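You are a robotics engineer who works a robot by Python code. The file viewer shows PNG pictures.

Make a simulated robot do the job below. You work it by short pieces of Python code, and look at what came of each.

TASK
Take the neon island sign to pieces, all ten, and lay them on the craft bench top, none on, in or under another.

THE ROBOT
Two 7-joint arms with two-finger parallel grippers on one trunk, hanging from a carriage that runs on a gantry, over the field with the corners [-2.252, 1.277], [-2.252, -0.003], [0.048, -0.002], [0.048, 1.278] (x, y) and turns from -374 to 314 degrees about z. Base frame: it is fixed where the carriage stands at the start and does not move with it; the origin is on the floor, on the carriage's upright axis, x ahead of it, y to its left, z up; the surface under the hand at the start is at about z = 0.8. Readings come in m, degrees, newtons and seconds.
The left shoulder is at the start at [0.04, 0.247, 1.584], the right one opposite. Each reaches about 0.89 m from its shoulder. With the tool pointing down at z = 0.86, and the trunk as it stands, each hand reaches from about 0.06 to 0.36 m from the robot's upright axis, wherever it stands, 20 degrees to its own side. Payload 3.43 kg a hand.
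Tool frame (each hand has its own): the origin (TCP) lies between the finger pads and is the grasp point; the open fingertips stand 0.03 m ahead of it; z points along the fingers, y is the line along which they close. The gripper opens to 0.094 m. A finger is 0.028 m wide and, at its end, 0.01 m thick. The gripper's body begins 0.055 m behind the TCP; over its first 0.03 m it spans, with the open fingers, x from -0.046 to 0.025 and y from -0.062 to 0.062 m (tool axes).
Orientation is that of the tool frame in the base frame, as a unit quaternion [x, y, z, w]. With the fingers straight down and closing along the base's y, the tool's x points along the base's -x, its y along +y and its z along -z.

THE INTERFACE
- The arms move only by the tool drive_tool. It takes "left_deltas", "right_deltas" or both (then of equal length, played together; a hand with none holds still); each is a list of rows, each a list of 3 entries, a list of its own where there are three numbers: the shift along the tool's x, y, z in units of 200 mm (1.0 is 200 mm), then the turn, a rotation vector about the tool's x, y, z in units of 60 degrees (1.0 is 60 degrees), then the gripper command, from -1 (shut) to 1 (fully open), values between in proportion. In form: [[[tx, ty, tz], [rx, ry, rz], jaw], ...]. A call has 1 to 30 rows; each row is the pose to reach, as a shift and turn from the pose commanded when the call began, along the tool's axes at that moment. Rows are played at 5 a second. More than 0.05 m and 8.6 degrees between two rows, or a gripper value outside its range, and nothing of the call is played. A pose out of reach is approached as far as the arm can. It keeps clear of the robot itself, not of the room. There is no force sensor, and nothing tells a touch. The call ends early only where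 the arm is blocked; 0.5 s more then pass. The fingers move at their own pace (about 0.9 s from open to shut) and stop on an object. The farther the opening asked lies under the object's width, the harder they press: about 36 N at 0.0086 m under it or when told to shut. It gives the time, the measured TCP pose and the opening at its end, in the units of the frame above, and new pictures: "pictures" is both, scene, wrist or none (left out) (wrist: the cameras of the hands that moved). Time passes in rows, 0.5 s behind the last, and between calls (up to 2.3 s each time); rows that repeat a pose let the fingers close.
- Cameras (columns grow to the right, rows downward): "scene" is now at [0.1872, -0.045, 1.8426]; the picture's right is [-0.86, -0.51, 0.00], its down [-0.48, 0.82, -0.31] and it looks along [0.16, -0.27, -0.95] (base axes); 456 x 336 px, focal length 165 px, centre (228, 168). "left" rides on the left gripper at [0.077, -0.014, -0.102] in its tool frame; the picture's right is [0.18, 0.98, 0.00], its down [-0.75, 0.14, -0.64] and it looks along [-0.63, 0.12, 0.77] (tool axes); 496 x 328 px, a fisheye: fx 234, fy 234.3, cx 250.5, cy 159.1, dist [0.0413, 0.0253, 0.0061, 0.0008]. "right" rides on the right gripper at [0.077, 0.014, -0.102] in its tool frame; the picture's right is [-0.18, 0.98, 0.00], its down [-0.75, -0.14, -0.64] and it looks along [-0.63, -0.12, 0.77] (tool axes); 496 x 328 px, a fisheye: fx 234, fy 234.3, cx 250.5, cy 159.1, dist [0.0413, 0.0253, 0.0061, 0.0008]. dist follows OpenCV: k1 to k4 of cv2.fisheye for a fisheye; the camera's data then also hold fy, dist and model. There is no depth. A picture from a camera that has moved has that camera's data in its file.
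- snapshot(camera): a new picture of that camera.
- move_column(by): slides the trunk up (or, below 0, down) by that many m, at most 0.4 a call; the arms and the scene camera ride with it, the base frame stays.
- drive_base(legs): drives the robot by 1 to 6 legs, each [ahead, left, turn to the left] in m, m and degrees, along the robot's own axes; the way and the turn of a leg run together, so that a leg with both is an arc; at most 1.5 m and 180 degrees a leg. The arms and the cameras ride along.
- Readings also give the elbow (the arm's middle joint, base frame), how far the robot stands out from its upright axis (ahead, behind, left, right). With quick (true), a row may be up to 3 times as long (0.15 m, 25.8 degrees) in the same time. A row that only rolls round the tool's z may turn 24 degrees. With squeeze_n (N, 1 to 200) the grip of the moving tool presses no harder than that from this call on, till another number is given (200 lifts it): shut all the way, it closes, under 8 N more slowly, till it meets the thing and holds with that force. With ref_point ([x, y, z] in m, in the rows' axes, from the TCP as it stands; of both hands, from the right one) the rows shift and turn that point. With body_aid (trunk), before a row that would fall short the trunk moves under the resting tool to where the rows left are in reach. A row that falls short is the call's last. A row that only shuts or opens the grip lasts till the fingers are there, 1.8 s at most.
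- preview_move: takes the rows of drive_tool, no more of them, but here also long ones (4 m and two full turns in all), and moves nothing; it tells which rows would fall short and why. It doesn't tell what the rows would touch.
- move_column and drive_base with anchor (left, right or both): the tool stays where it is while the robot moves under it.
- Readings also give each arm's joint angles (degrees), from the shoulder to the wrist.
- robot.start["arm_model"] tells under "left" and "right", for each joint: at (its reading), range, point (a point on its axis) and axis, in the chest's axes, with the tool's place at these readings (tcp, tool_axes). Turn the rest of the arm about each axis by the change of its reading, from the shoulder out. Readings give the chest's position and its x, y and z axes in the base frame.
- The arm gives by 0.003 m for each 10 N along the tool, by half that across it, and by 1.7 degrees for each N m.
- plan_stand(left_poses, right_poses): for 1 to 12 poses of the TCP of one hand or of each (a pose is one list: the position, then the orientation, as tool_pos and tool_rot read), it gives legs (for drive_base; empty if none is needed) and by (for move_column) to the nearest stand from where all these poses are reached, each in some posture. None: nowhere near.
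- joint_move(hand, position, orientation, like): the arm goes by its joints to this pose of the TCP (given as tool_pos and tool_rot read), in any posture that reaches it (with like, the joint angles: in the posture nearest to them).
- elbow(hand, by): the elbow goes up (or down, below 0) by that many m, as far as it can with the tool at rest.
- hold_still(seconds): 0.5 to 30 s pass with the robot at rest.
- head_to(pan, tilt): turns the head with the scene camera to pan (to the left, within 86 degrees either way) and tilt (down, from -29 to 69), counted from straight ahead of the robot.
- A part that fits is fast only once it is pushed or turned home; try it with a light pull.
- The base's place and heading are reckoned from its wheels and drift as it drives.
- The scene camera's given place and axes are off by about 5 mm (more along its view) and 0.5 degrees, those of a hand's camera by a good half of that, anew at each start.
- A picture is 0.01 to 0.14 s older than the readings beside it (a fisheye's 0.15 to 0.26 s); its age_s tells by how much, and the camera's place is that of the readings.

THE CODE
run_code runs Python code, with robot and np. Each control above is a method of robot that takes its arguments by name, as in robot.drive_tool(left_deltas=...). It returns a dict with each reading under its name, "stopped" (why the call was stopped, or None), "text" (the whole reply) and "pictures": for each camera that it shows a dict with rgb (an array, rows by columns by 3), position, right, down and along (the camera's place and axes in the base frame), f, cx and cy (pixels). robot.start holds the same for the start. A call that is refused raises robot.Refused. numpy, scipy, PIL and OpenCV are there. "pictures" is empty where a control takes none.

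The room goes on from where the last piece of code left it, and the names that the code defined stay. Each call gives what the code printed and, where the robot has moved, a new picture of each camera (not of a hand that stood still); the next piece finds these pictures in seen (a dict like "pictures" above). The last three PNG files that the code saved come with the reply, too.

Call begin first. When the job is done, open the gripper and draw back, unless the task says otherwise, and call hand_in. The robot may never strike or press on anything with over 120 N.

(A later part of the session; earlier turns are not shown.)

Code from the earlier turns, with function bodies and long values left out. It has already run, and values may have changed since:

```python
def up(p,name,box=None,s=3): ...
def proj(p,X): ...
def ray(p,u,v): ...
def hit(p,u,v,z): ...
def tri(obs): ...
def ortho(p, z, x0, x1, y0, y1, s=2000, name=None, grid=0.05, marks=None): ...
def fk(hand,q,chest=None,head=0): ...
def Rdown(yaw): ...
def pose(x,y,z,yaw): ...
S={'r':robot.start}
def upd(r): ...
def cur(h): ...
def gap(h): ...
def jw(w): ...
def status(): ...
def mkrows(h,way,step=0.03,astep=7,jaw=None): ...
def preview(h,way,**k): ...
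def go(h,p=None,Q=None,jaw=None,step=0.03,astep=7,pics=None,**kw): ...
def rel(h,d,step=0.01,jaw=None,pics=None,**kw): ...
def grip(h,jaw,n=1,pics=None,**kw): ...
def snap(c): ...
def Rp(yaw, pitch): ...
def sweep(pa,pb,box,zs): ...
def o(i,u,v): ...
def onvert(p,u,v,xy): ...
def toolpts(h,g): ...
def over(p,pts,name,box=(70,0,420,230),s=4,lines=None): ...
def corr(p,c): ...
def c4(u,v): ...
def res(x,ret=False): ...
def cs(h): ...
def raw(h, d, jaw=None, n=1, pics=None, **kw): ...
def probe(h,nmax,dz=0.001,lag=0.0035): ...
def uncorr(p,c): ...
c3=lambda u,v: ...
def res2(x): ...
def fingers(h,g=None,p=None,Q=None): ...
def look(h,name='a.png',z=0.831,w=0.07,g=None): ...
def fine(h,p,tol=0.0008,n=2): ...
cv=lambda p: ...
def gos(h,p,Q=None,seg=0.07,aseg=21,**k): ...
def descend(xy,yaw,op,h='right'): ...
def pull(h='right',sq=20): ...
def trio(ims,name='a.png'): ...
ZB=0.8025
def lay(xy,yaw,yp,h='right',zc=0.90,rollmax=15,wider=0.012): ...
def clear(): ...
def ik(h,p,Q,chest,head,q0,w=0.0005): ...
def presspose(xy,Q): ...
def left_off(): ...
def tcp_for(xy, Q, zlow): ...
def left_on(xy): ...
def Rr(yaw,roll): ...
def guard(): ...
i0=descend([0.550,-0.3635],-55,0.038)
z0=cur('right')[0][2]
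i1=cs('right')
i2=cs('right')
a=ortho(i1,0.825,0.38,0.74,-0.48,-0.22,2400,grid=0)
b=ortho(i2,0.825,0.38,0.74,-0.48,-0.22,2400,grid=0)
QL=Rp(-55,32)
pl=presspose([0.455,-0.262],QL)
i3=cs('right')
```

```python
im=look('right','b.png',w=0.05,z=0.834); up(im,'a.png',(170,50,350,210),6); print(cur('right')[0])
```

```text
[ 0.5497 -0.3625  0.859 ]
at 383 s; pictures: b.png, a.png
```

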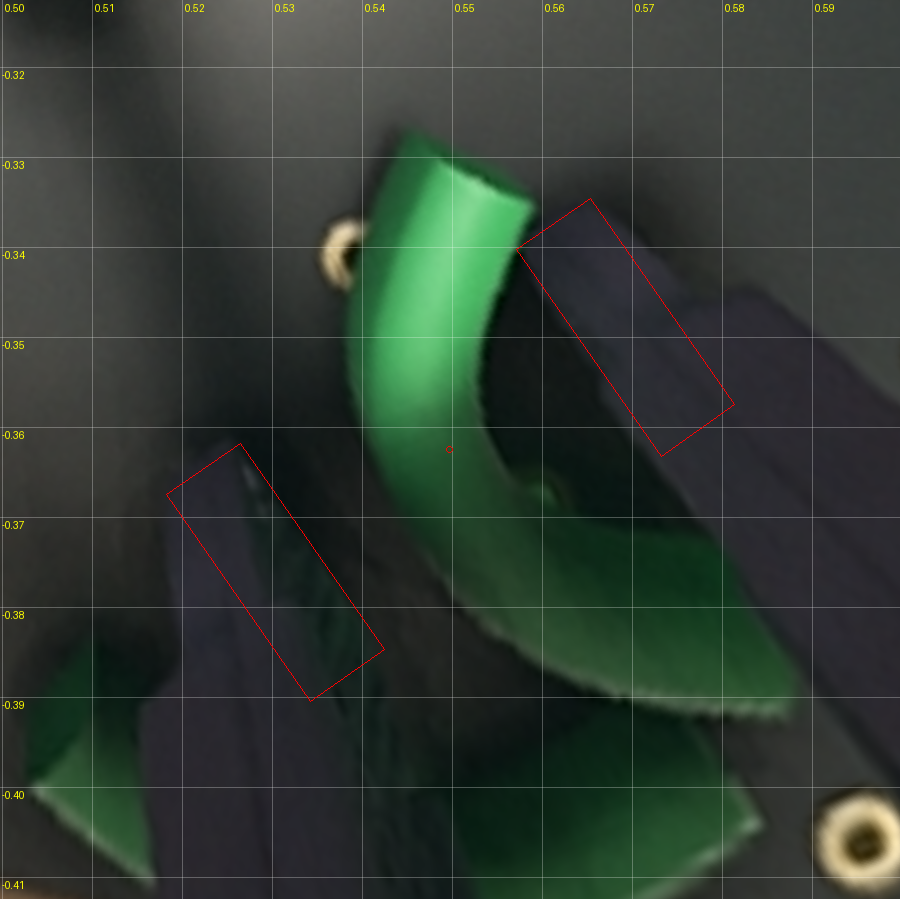

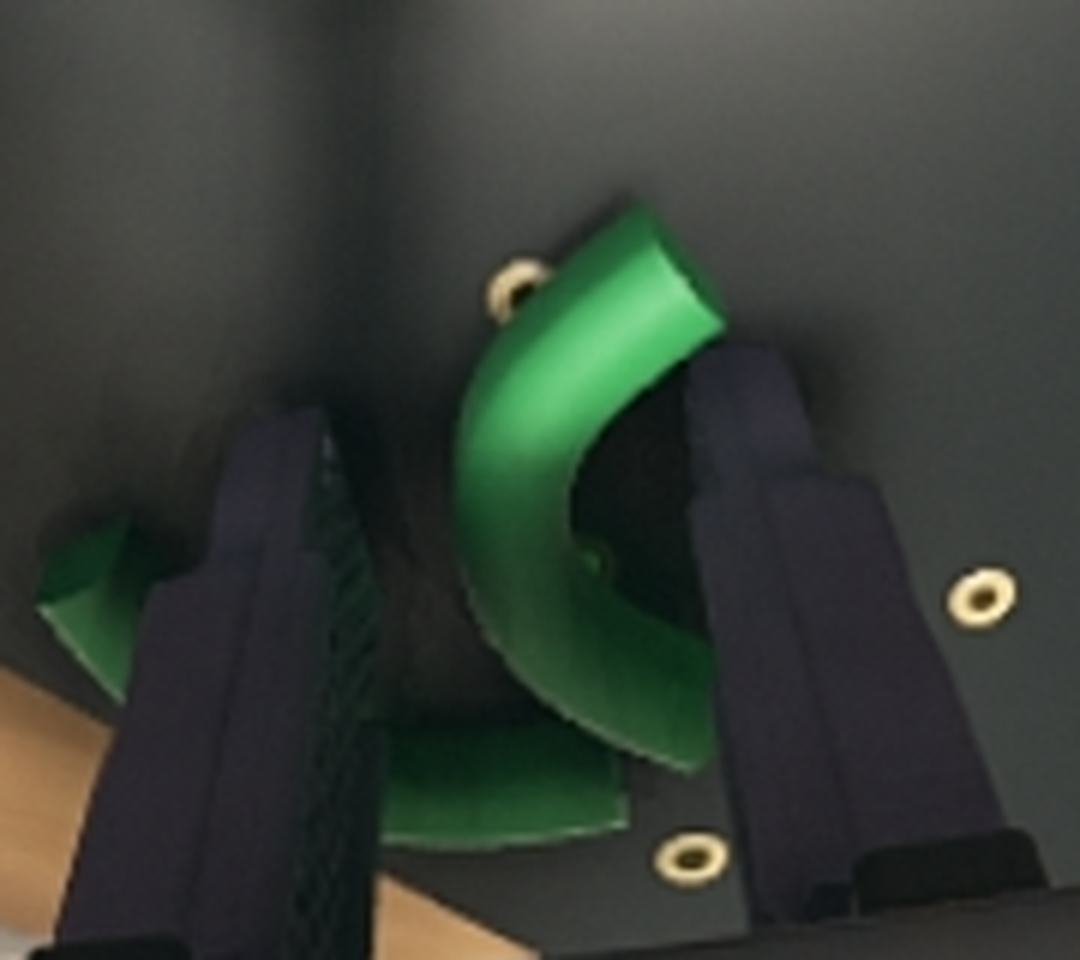

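```python
i1,i2=pull(sq=24); trio([i1,i2])
a=ortho(i1,0.825,0.38,0.74,-0.48,-0.22,2400,grid=0);b=ortho(i2,0.825,0.38,0.74,-0.48,-0.22,2400,grid=0)
up(a//2+b//2,'b.png',s=1.3)
```

```text
grip 0.0158 [ 0.5497 -0.3625  0.8592]
  lift 4 2.9 0.0158
  lift 8 6.3 0.0158
  lift 12 11.0 0.0158
  lift 16 13.7 0.0158
at 388 s; pictures: scene, right, a.png, b.png
```

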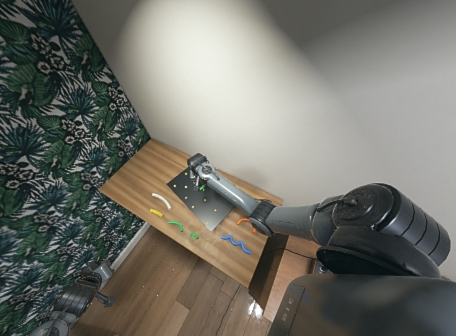

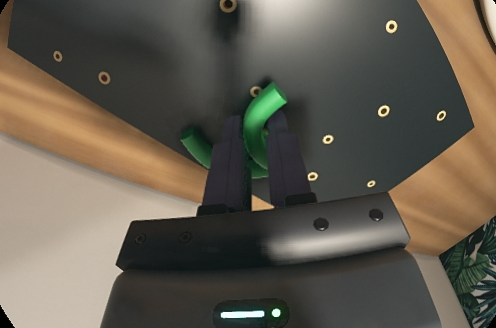

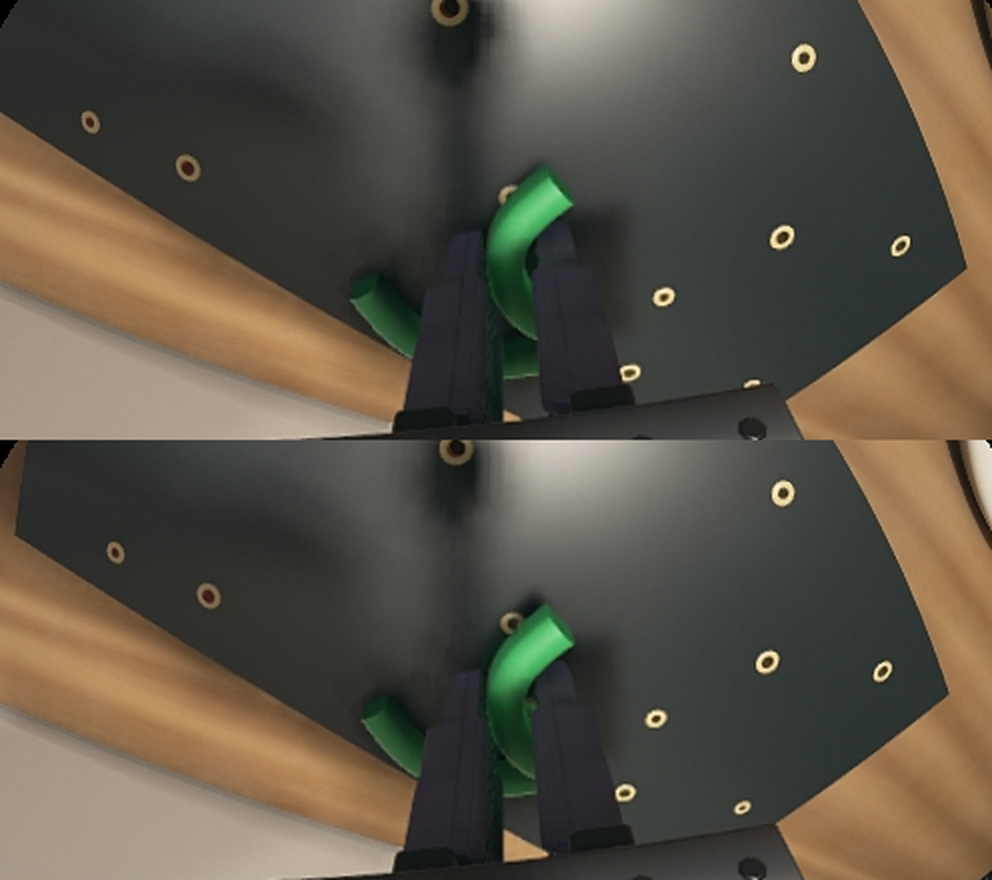

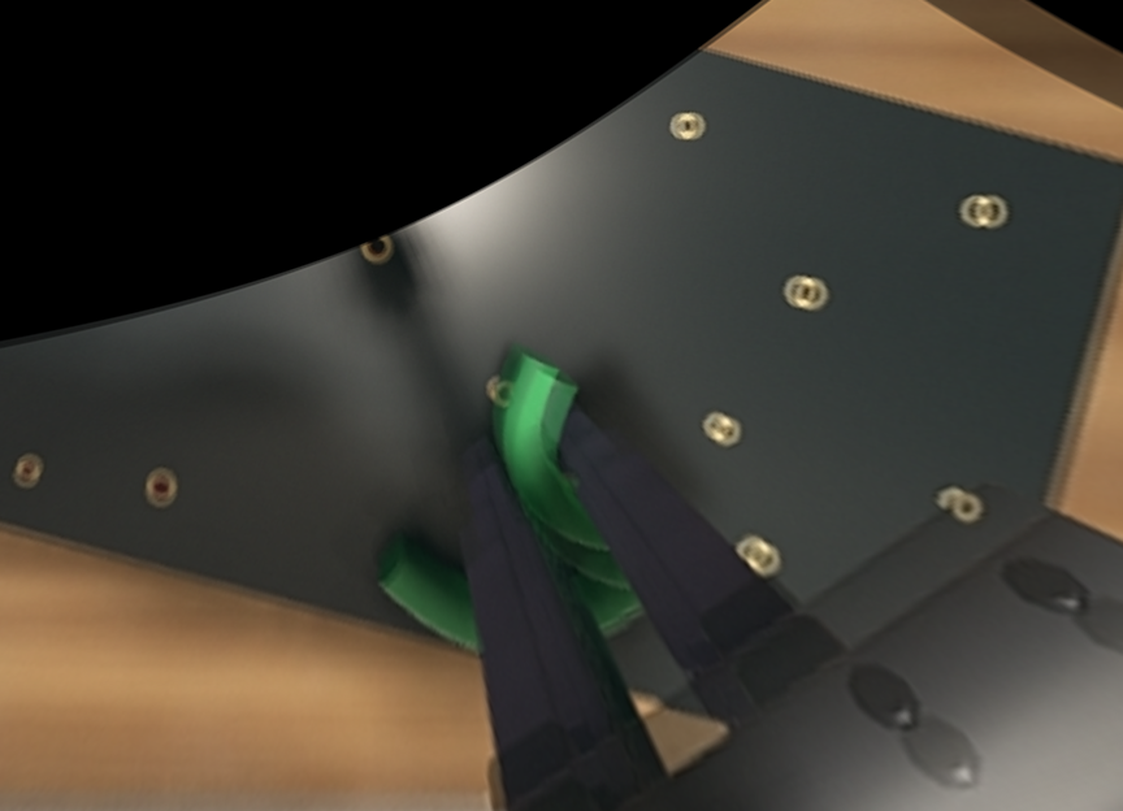

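```python
raw('right',[0,0,0.02],n=3); print(gap('right'),cur('right')[0])
gos('right',[0.52,-0.32,0.895],Rdown(-35),seg=0.04)
im=cs('right'); ortho(im,0.825,0.38,0.76,-0.50,-0.18,2600,'b.png',0.02)
upd(robot.move_column(by=0.075))
upd(robot.drive_base(legs=[[0,0,21]]))
status();print(clear())
print(preview('right',[([0.355,-0.125,0.90],Rr(-5,0)),([0.355,-0.125,0.833],Rr(-5,10))]))
```

```text
0.0158 [ 0.5498 -0.3621  0.893 ]
left [0.571  0.3498 1.0045] ypr [ -5.2 -31.8  -2.8] gap 0.0 q [25.8, 27.0, -29.7, 81.9, -45.4, -47.2, 57.1] elb [0.1376, 0.4245, 1.2034]
right [ 0.6026 -0.1302  0.9694] ypr [-14.1   0.1   0.1] gap 0.0158 q [12.6, 0.9, 1.8, 84.6, 5.1, -97.3, 22.3] elb [0.2496, -0.2055, 1.1443]
base [0.0429, 0.0019, 15.0] chest [0.0443, 0.0022, 1.4694] out [0.628, 0.094, 0.467, 0.326] t 393.5
{'elbow': np.float64(-0.279), 'j5': np.float64(-0.19), 'j6': np.float64(-0.189), 'body': np.float64(-0.202), 'cam': np.float64(-0.133)}
every row is in reach
at 394 s; pictures: scene, right, left, b.png
```

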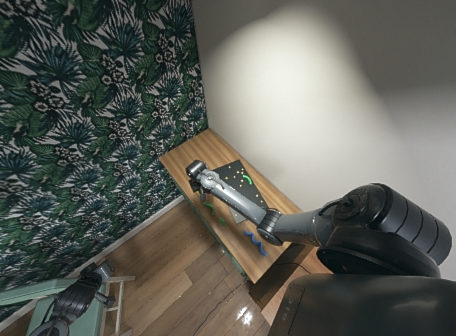

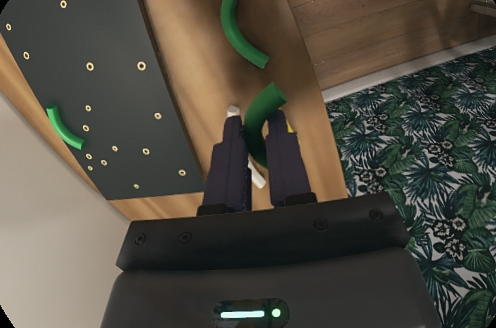

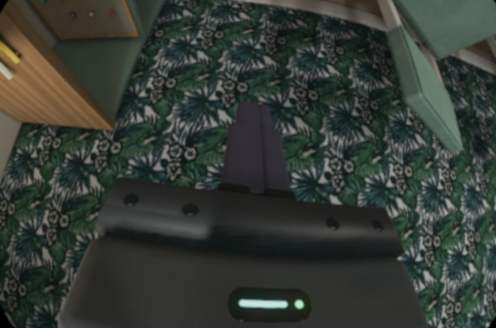

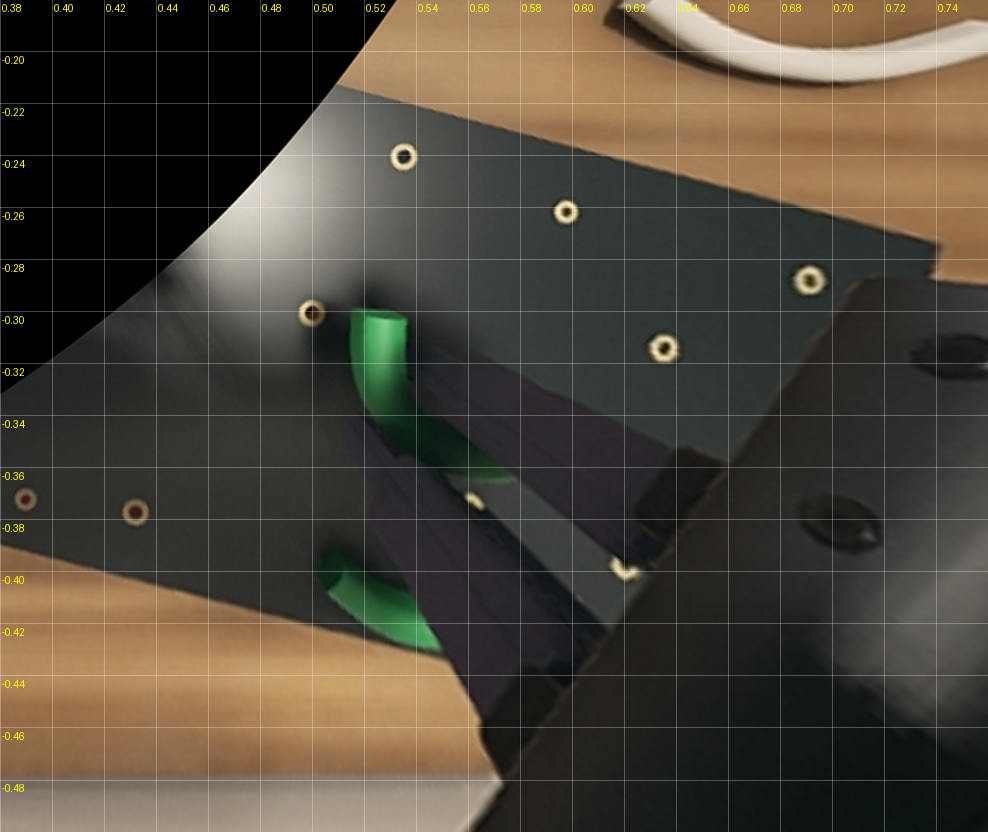

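```python
def lay(xy,yaw,yp,h='right',zc=0.90,rollmax=15,wider=0.012,pin=0.039):
    g=gap(h); roll=float(np.clip(np.sign(yp)*np.degrees(np.arctan((pin-0.03)/(abs(yp)+g/2+0.01))),-rollmax,rollmax)); a=np.radians(abs(roll))
    zt=ZB+max(pin*np.cos(a)-abs(yp)*np.sin(a),0.03*np.cos(a)+(g/2+0.01)*np.sin(a)); xy=list(xy)
    print('roll',round(roll,1),'expect',round(zt,4))
    gos(h,xy+[zc],Rr(yaw,0),seg=0.05)
    gos(h,xy+[zt+0.02],Rr(yaw,roll),seg=0.03,aseg=8)
    go(h,xy+[zt+0.005],Rr(yaw,roll),step=0.008)
    pr=probe(h,11,lag=0.0022); print(pr)
    a0=cs(h)
    raw(h,[0,0,max(0,pr[-1][1]-pr[-1][0])+0.001])
    grip(h,jw(g+0.006)); grip(h,jw(g+wider)); grip(h,jw(g+wider+0.008))
    a1=cs(h)
    raw(h,[0,0,0.03],n=4); a2=cs(h)
    gos(h,xy+[zc],Rr(yaw,0),seg=0.03,aseg=8)
    return a0,a1,a2
trio(lay([0.355,-0.122],-3,0.008,pin=0.0355,rollmax=10)); status()
```

```text
roll 10.0 expect 0.8361
[(0.8413, 0.8395), (0.8403, 0.8392), (0.8393, 0.8378), (0.8383, 0.8376), (0.8373, 0.8365), (0.8363, 0.8347), (0.8353, 0.8346), (0.8343, 0.8346), (0.8333, 0.8345), (0.8323, 0.8344), (0.8313, 0.8343)]
left [0.5722 0.3481 1.0036] ypr [ -5.1 -31.8  -2.8] gap 0.0 q [25.8, 27.0, -29.6, 81.9, -45.5, -47.2, 57.1] elb [0.1329, 0.4263, 1.2029]
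right [ 0.3546 -0.1209  0.9   ] ypr [-3.4 -0.2  0.2] gap 0.0361 q [-26.2, 4.9, -7.8, 111.9, -11.7, -84.8, 39.2] elb [0.0364, -0.2809, 1.1517]
base [0.0429, 0.002, 15.0] chest [0.0444, 0.0023, 1.4692] out [0.628, 0.148, 0.467, 0.327] t 413.2
at 413 s; pictures: scene, right, a.png
```

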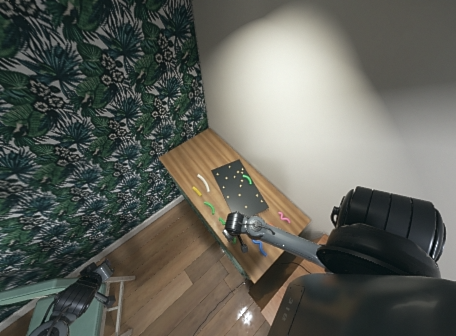

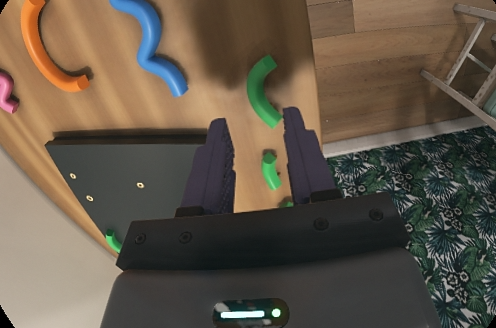

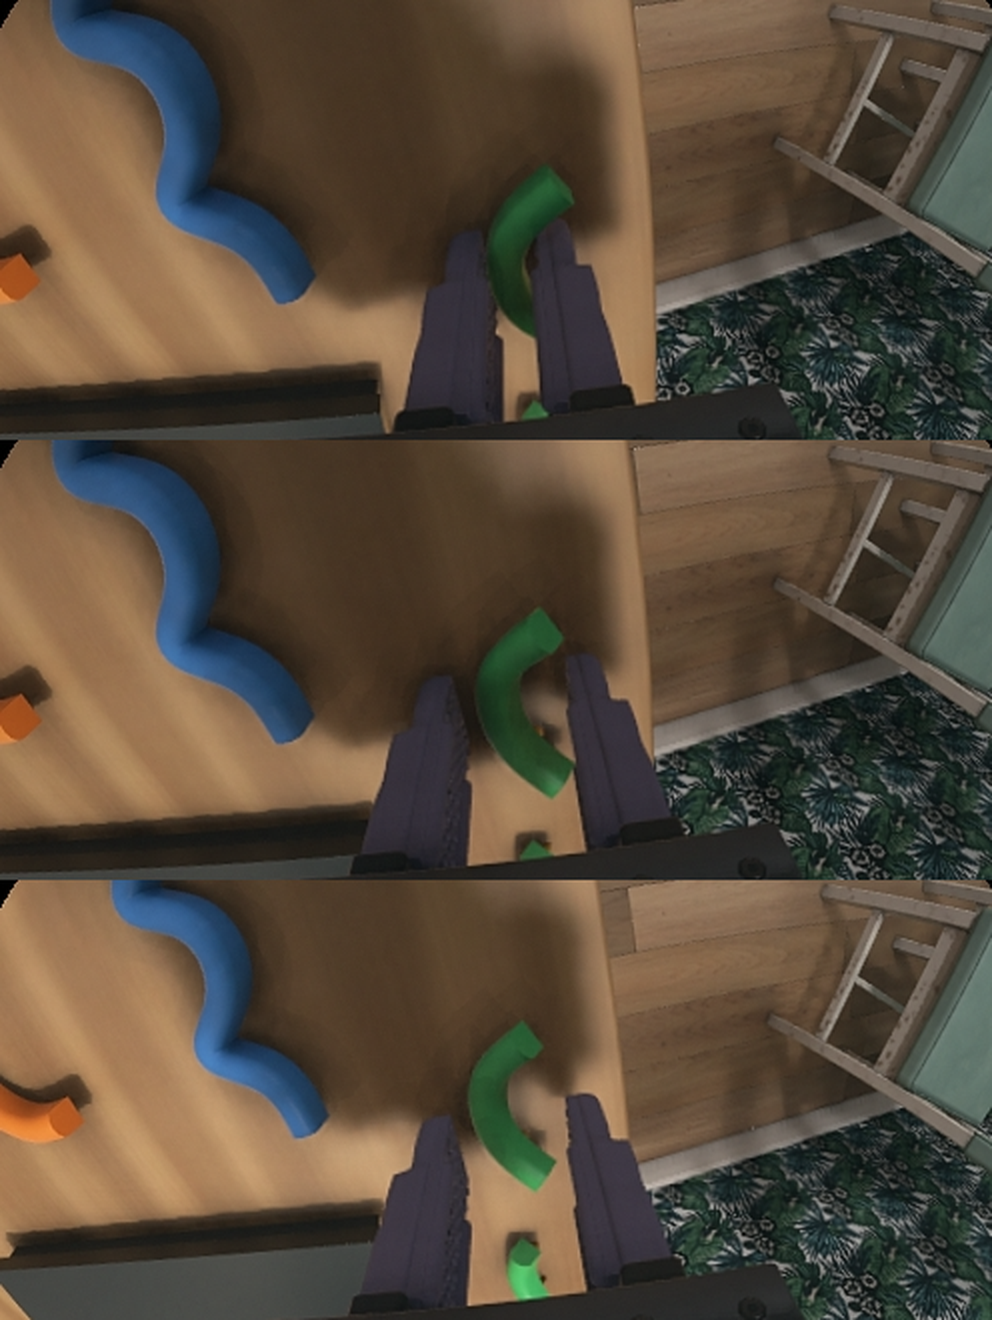

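```python
gos('right',[0.42,-0.125,0.925],Rdown(-8),seg=0.05)
gos('right',[0.62,-0.13,0.975],Rdown(-10),seg=0.05)
upd(robot.drive_base(legs=[[0,0,-21]]))
upd(robot.move_column(by=-0.08))
gos('right',[0.543,-0.385,0.886],Rdown(-8),jaw=jw(0.045),seg=0.03); print(clear())
gos('right',[0.543,-0.411,0.882],Rdown(-5),seg=0.03)
im=look('right','b.png',w=0.08);status();print(clear())
```

```text
off by [-0.002   0.0026 -0.0008] 0.3
{'elbow': np.float64(-0.365), 'j5': np.float64(-0.437), 'j6': np.float64(-0.447), 'body': np.float64(-0.455), 'cam': np.float64(-0.398)}
left [0.6609 0.1365 0.9249] ypr [-29.2 -28.6 -15. ] gap 0.0 q [25.8, 27.1, -29.6, 82.0, -45.6, -47.2, 57.3] elb [0.282, 0.368, 1.1188]
right [ 0.5433 -0.41    0.881 ] ypr [-5.  -0.1 -0. ] gap 0.0448 q [20.9, 5.0, 15.8, 71.4, -21.8, -93.1, 4.2] elb [0.2035, -0.3011, 1.0838]
base [0.0453, -0.0006, -5.9] chest [0.0446, -0.0, 1.3889] out [0.628, 0.094, 0.467, 0.409] t 425.1
{'elbow': np.float64(-0.377), 'j5': np.float64(-0.46), 'j6': np.float64(-0.471), 'body': np.float64(-0.476), 'cam': np.float64(-0.424)}
at 425 s; pictures: scene, right, left, b.png
```

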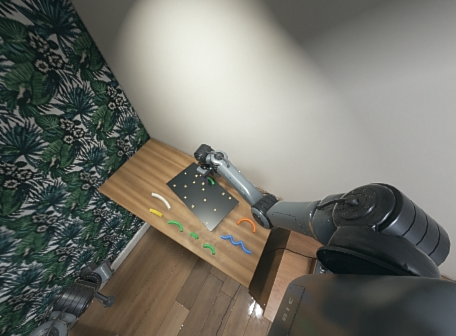

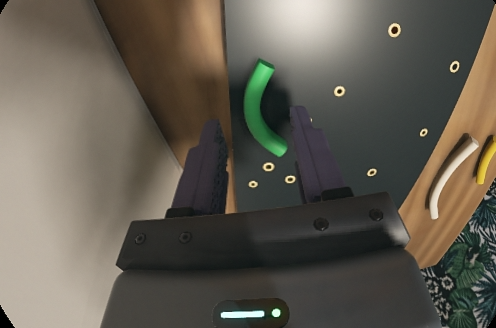

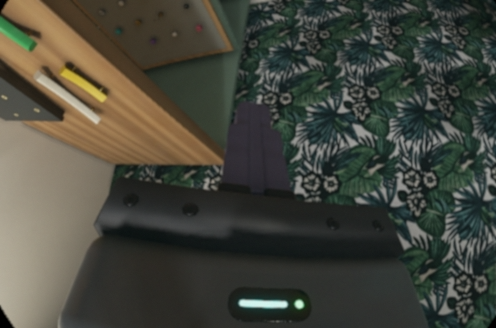

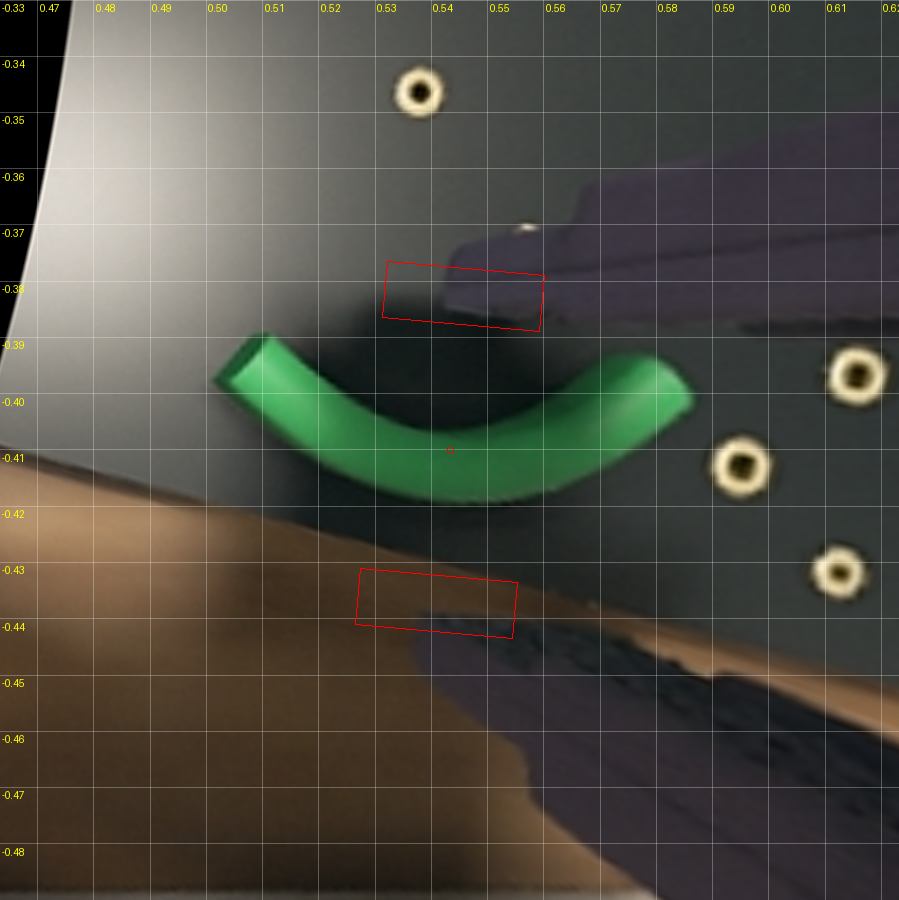

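```python
QL=Rp(-48,32)
left_on([0.51,-0.275])
ZG=0.8567
i0=descend([0.5422,-0.4117],-3.5,0.036); print(clear())
i1,i2=pull(sq=32); print(cur('left')[0])
trio([i0,i1,i2])
```

```text
every row is in reach
[(0.8549, 0.8574), (0.8534, 0.8574), (0.8519, 0.8573)]
at [ 0.0011 -0.0004 -0.0003] 0.0356
{'elbow': np.float64(-0.383), 'j5': np.float64(-0.462), 'j6': np.float64(-0.472), 'body': np.float64(-0.477), 'cam': np.float64(-0.428)}
grip 0.0137 [ 0.5436 -0.412   0.8564]
  lift 4 3.4 0.0136
  lift 8 9.1 0.0136
  lift 12 11.7 0.0136
  lift 16 15.6 0.0136
[ 0.5062 -0.271   0.8573]
at 443 s; pictures: scene, right, left, a.png
```

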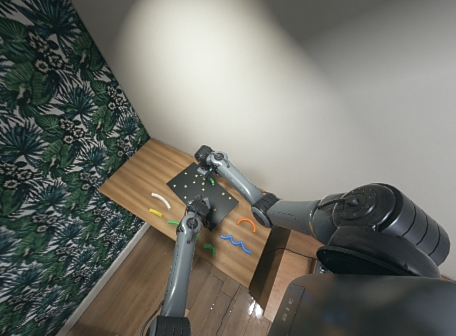

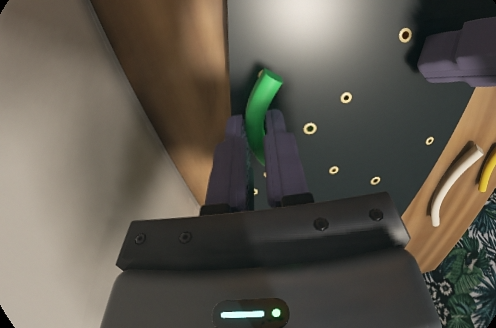

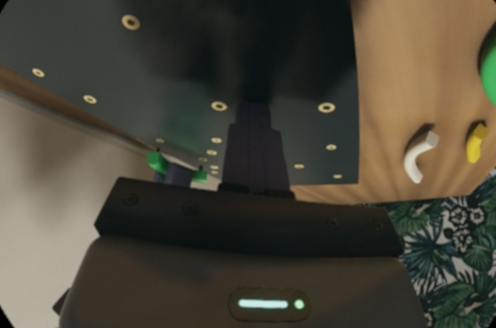

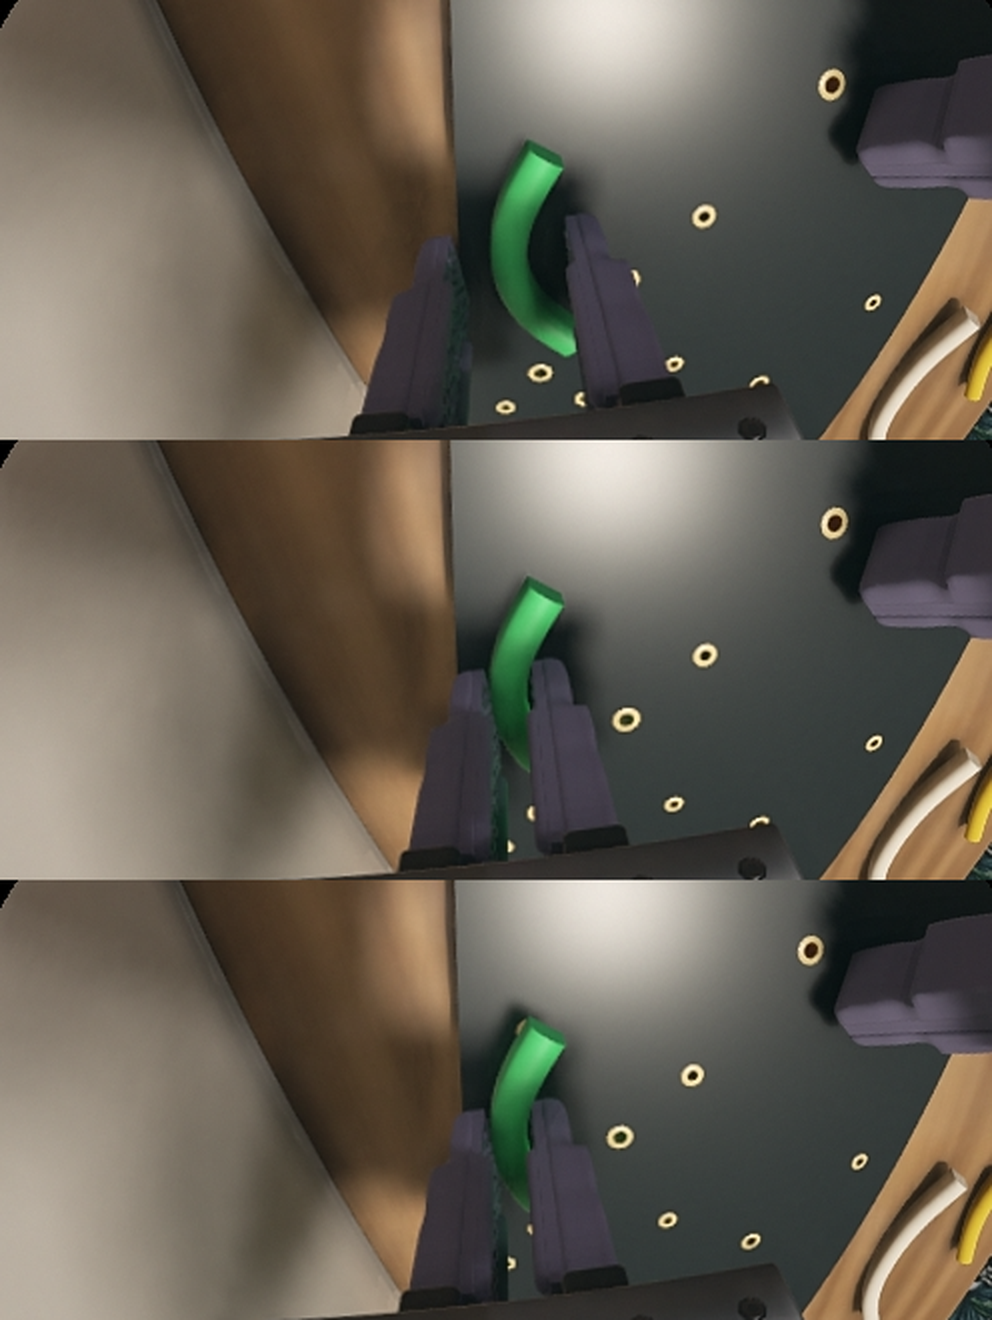

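```python
raw('right',[0,0,0.018],n=3); print(gap('right'))
left_off()
gos('right',[0.53,-0.33,0.892],Rdown(-25),seg=0.04)
upd(robot.move_column(by=0.082))
upd(robot.drive_base(legs=[[-0.112,0,0],[0,0,21]]))
status();print(clear())
print(preview('right',[([0.243,-0.122,0.90],Rr(-3,0)),([0.243,-0.122,0.833],Rr(-3,15))]))
```

```text
0.0136
left [0.4578 0.3638 0.9926] ypr [ -4.6 -32.   -2.6] gap 0.0 q [25.3, 27.5, -31.1, 80.8, -42.7, -45.8, 56.1] elb [0.0247, 0.4389, 1.2054]
right [ 0.505  -0.122   0.9735] ypr [-4.2 -0.1  0.1] gap 0.0136 q [15.0, 0.3, 6.7, 81.9, -11.8, -96.9, 24.1] elb [0.1496, -0.1905, 1.1511]
base [-0.0642, 0.0117, 14.9] chest [-0.0675, 0.0121, 1.4707] out [0.626, 0.094, 0.469, 0.331] t 458.8
{'elbow': np.float64(-0.266), 'j5': np.float64(-0.199), 'j6': np.float64(-0.183), 'body': np.float64(-0.187), 'cam': np.float64(-0.138)}
every row is in reach
at 459 s; pictures: scene, right, left
```

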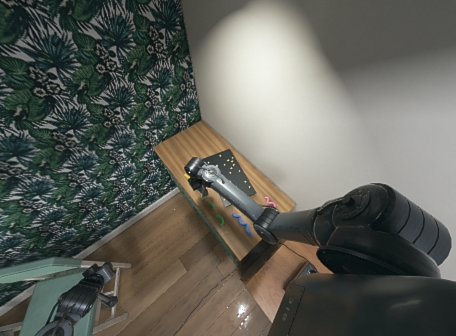

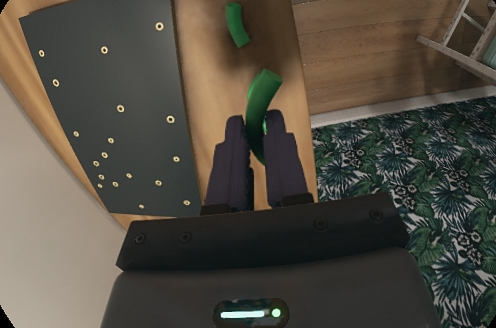

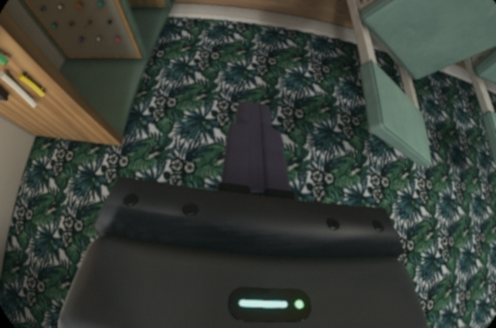

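```python
trio(lay([0.24,-0.122],-2,0.011)); status()
```

```text
roll 15.0 expect 0.8373
[(0.8411, 0.8413), (0.8401, 0.8394), (0.8391, 0.8385), (0.8381, 0.8386), (0.8371, 0.8371), (0.8361, 0.837), (0.8351, 0.8369), (0.8341, 0.8368)]
left [0.4574 0.3636 0.9929] ypr [ -4.4 -31.9  -2.4] gap 0.0 q [25.3, 27.5, -31.1, 80.7, -42.7, -45.9, 56.1] elb [0.0247, 0.4389, 1.2054]
right [ 0.2399 -0.1192  0.8997] ypr [-1.8  0.2  0.2] gap 0.0333 q [-24.7, 4.3, -0.7, 110.4, -41.7, -84.3, 60.8] elb [-0.0671, -0.267, 1.1524]
base [-0.0643, 0.0117, 15.0] chest [-0.0676, 0.0124, 1.4707] out [0.626, 0.134, 0.469, 0.323] t 477.0
at 477 s; pictures: scene, right, a.png
```

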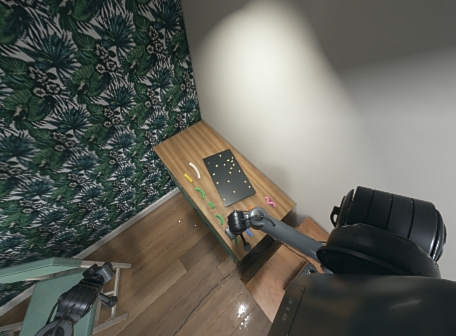

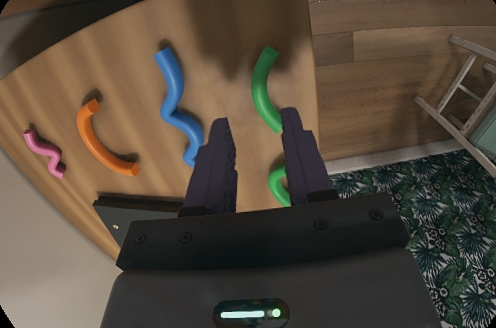

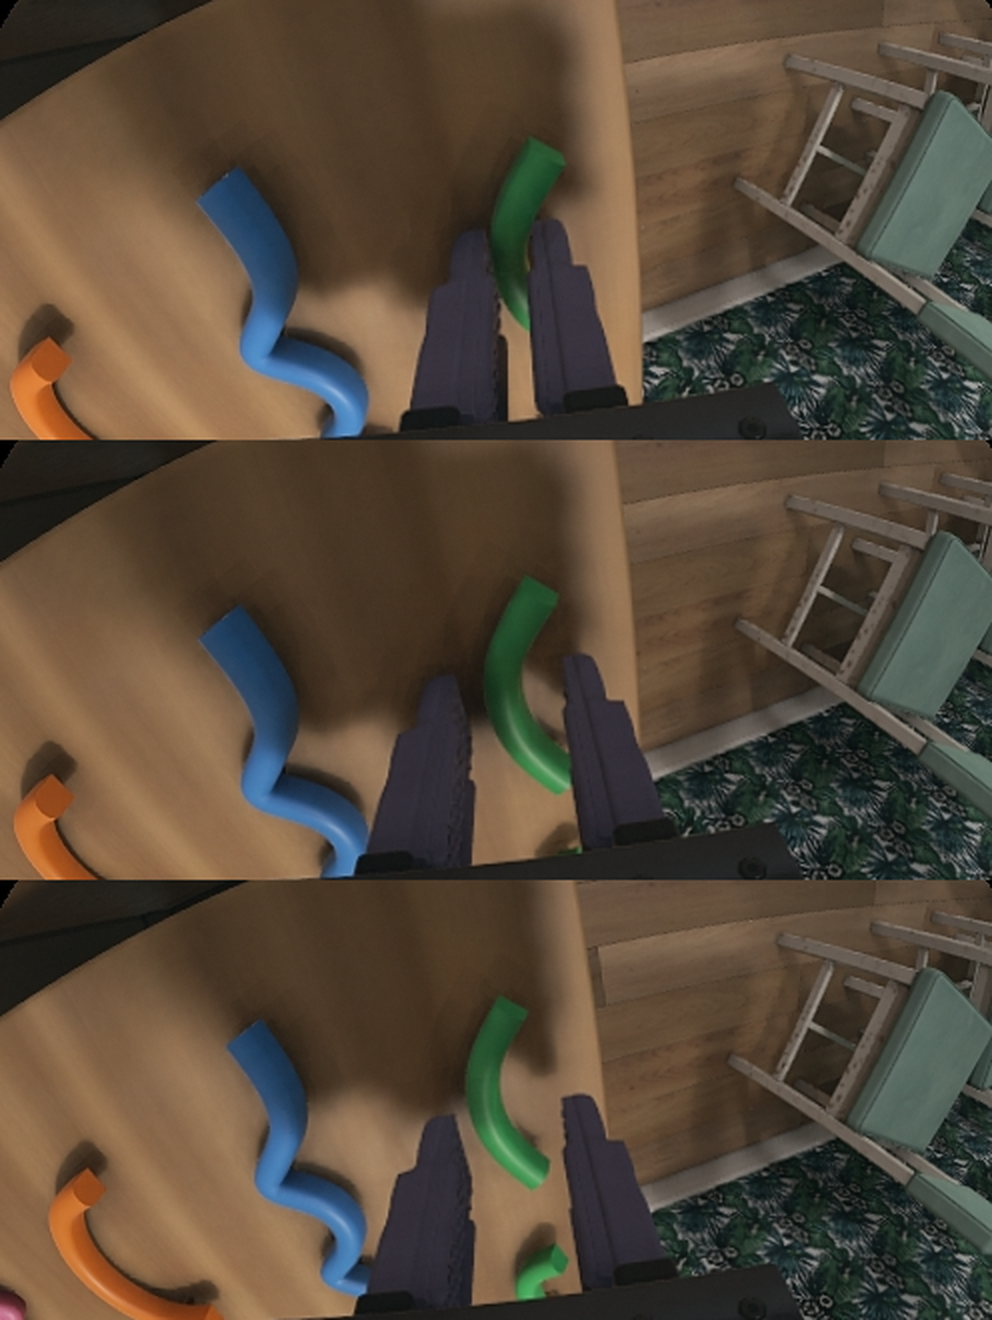

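```python
gos('right',[0.33,-0.13,0.93],Rdown(-8),seg=0.05,jaw=1)
gos('right',[0.45,-0.16,0.965],Rdown(-12),seg=0.05)
grip('left',1)
upd(robot.move_column(by=0.11))
Z1=cs('right')
upd(robot.drive_base(legs=[[0,0,28]]))
upd(robot.hold_still(seconds=3))
r=upd(robot.head_to(pan=-75,tilt=55)); Z=r['pictures']['scene']
ortho(Z,0.812,0.08,0.92,-0.56,0.0,1700,'a.png',0.05)
up(Z1,'b.png',s=2.5); status()
```

```text
left [0.2274 0.5702 1.1019] ypr [ 28.4 -28.8  14.5] gap 0.094 q [25.3, 27.5, -31.1, 80.8, -42.8, -45.9, 56.3] elb [-0.1916, 0.43, 1.313]
right [0.4697 0.1039 1.0752] ypr [15.9 -0.2 -0.1] gap 0.094 q [7.3, -3.5, 19.4, 91.5, -39.9, -99.2, 48.1] elb [0.1744, -0.0785, 1.2511]
base [-0.067, 0.0121, 43.1] chest [-0.0675, 0.0126, 1.5804] out [0.641, 0.094, 0.47, 0.379] t 491.2
at 491 s; pictures: scene, right, left, a.png, b.png
```

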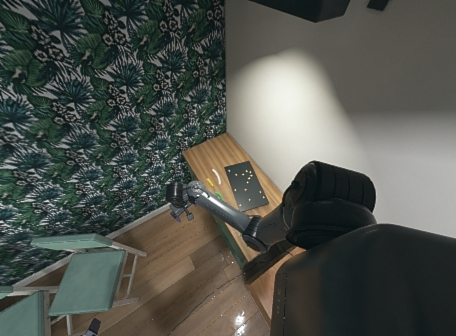

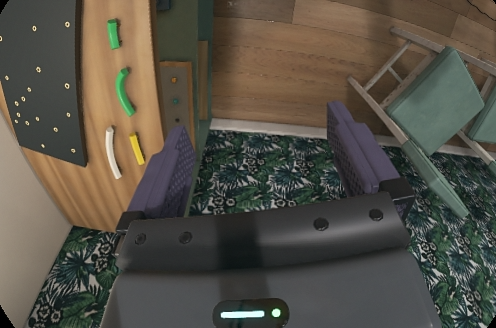

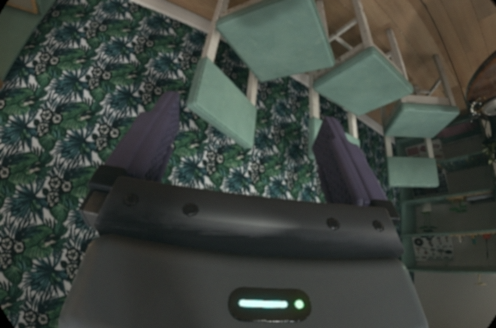

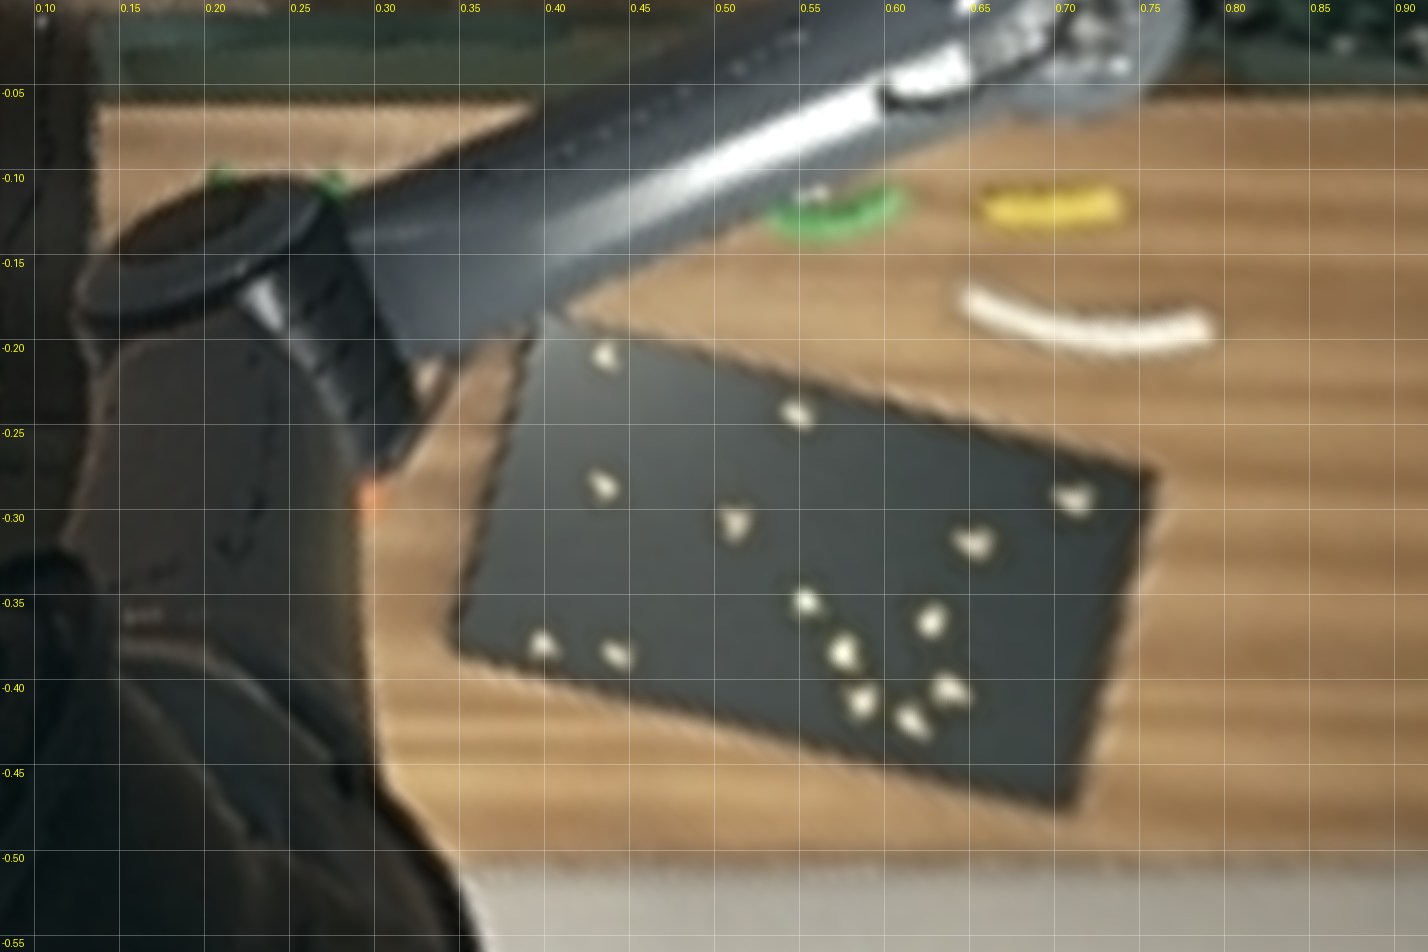

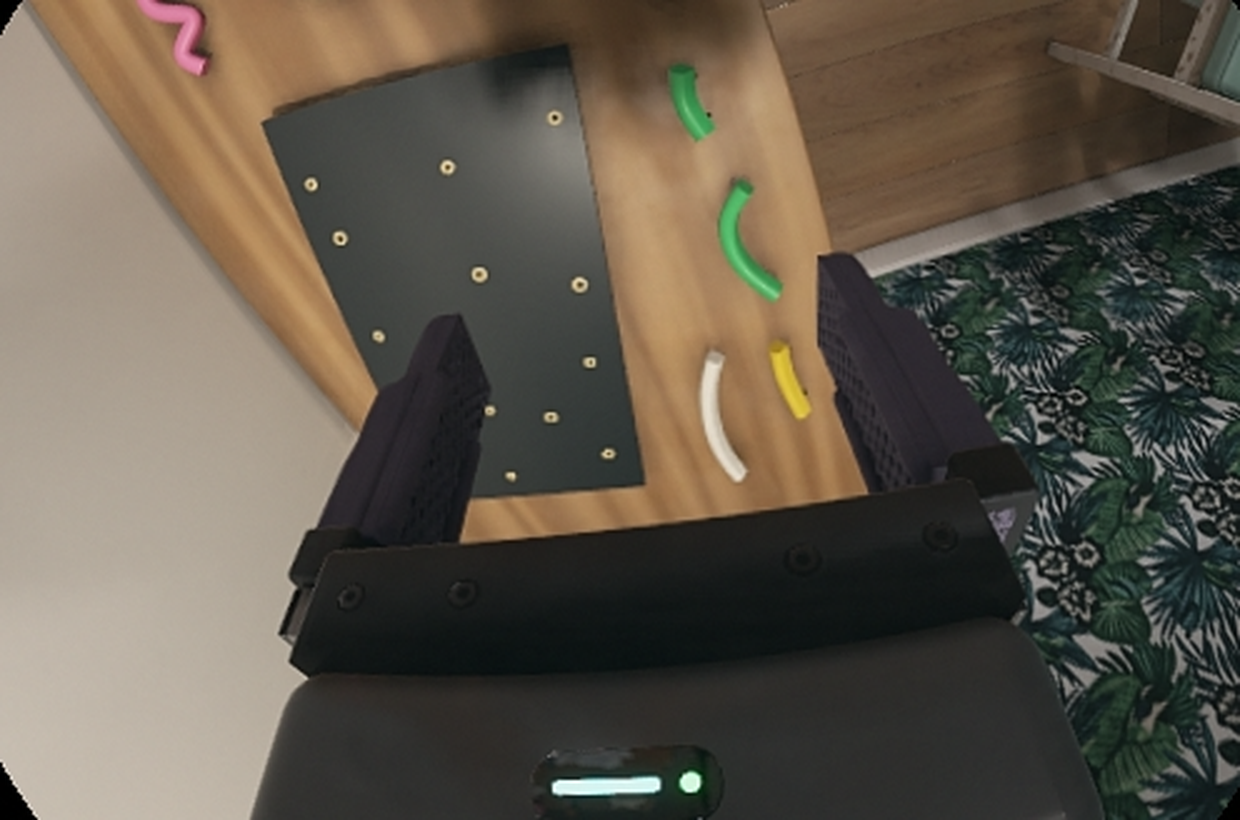

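```python
upd(robot.drive_base(legs=[[-0.149,0.207,0],[0,0,-33]]))
r=upd(robot.head_to(pan=-30,tilt=50)); Z=r['pictures']['scene']; Z2=cs('right')
ortho(Z,0.812,0.08,0.92,-0.56,0.0,1400,'a.png',0.05)
ortho(Z2,0.812,0.08,0.62,-0.56,0.0,1700,'b.png',0.05); status()
```

```text
left [0.2342 0.369  1.1025] ypr [-10.  -31.4  -5.3] gap 0.094 q [25.3, 27.5, -31.1, 80.8, -42.8, -45.9, 56.3] elb [-0.1925, 0.4786, 1.3125]
right [ 0.1847 -0.1534  1.0757] ypr [-17.2  -0.2  -0.3] gap 0.094 q [7.3, -3.5, 19.4, 91.5, -39.9, -99.2, 48.1] elb [-0.1658, -0.1507, 1.2476]
base [-0.3153, 0.064, 10.3] chest [-0.3176, 0.0612, 1.5793] out [0.641, 0.094, 0.47, 0.379] t 496.2
at 496 s; pictures: scene, right, left, a.png, b.png
```

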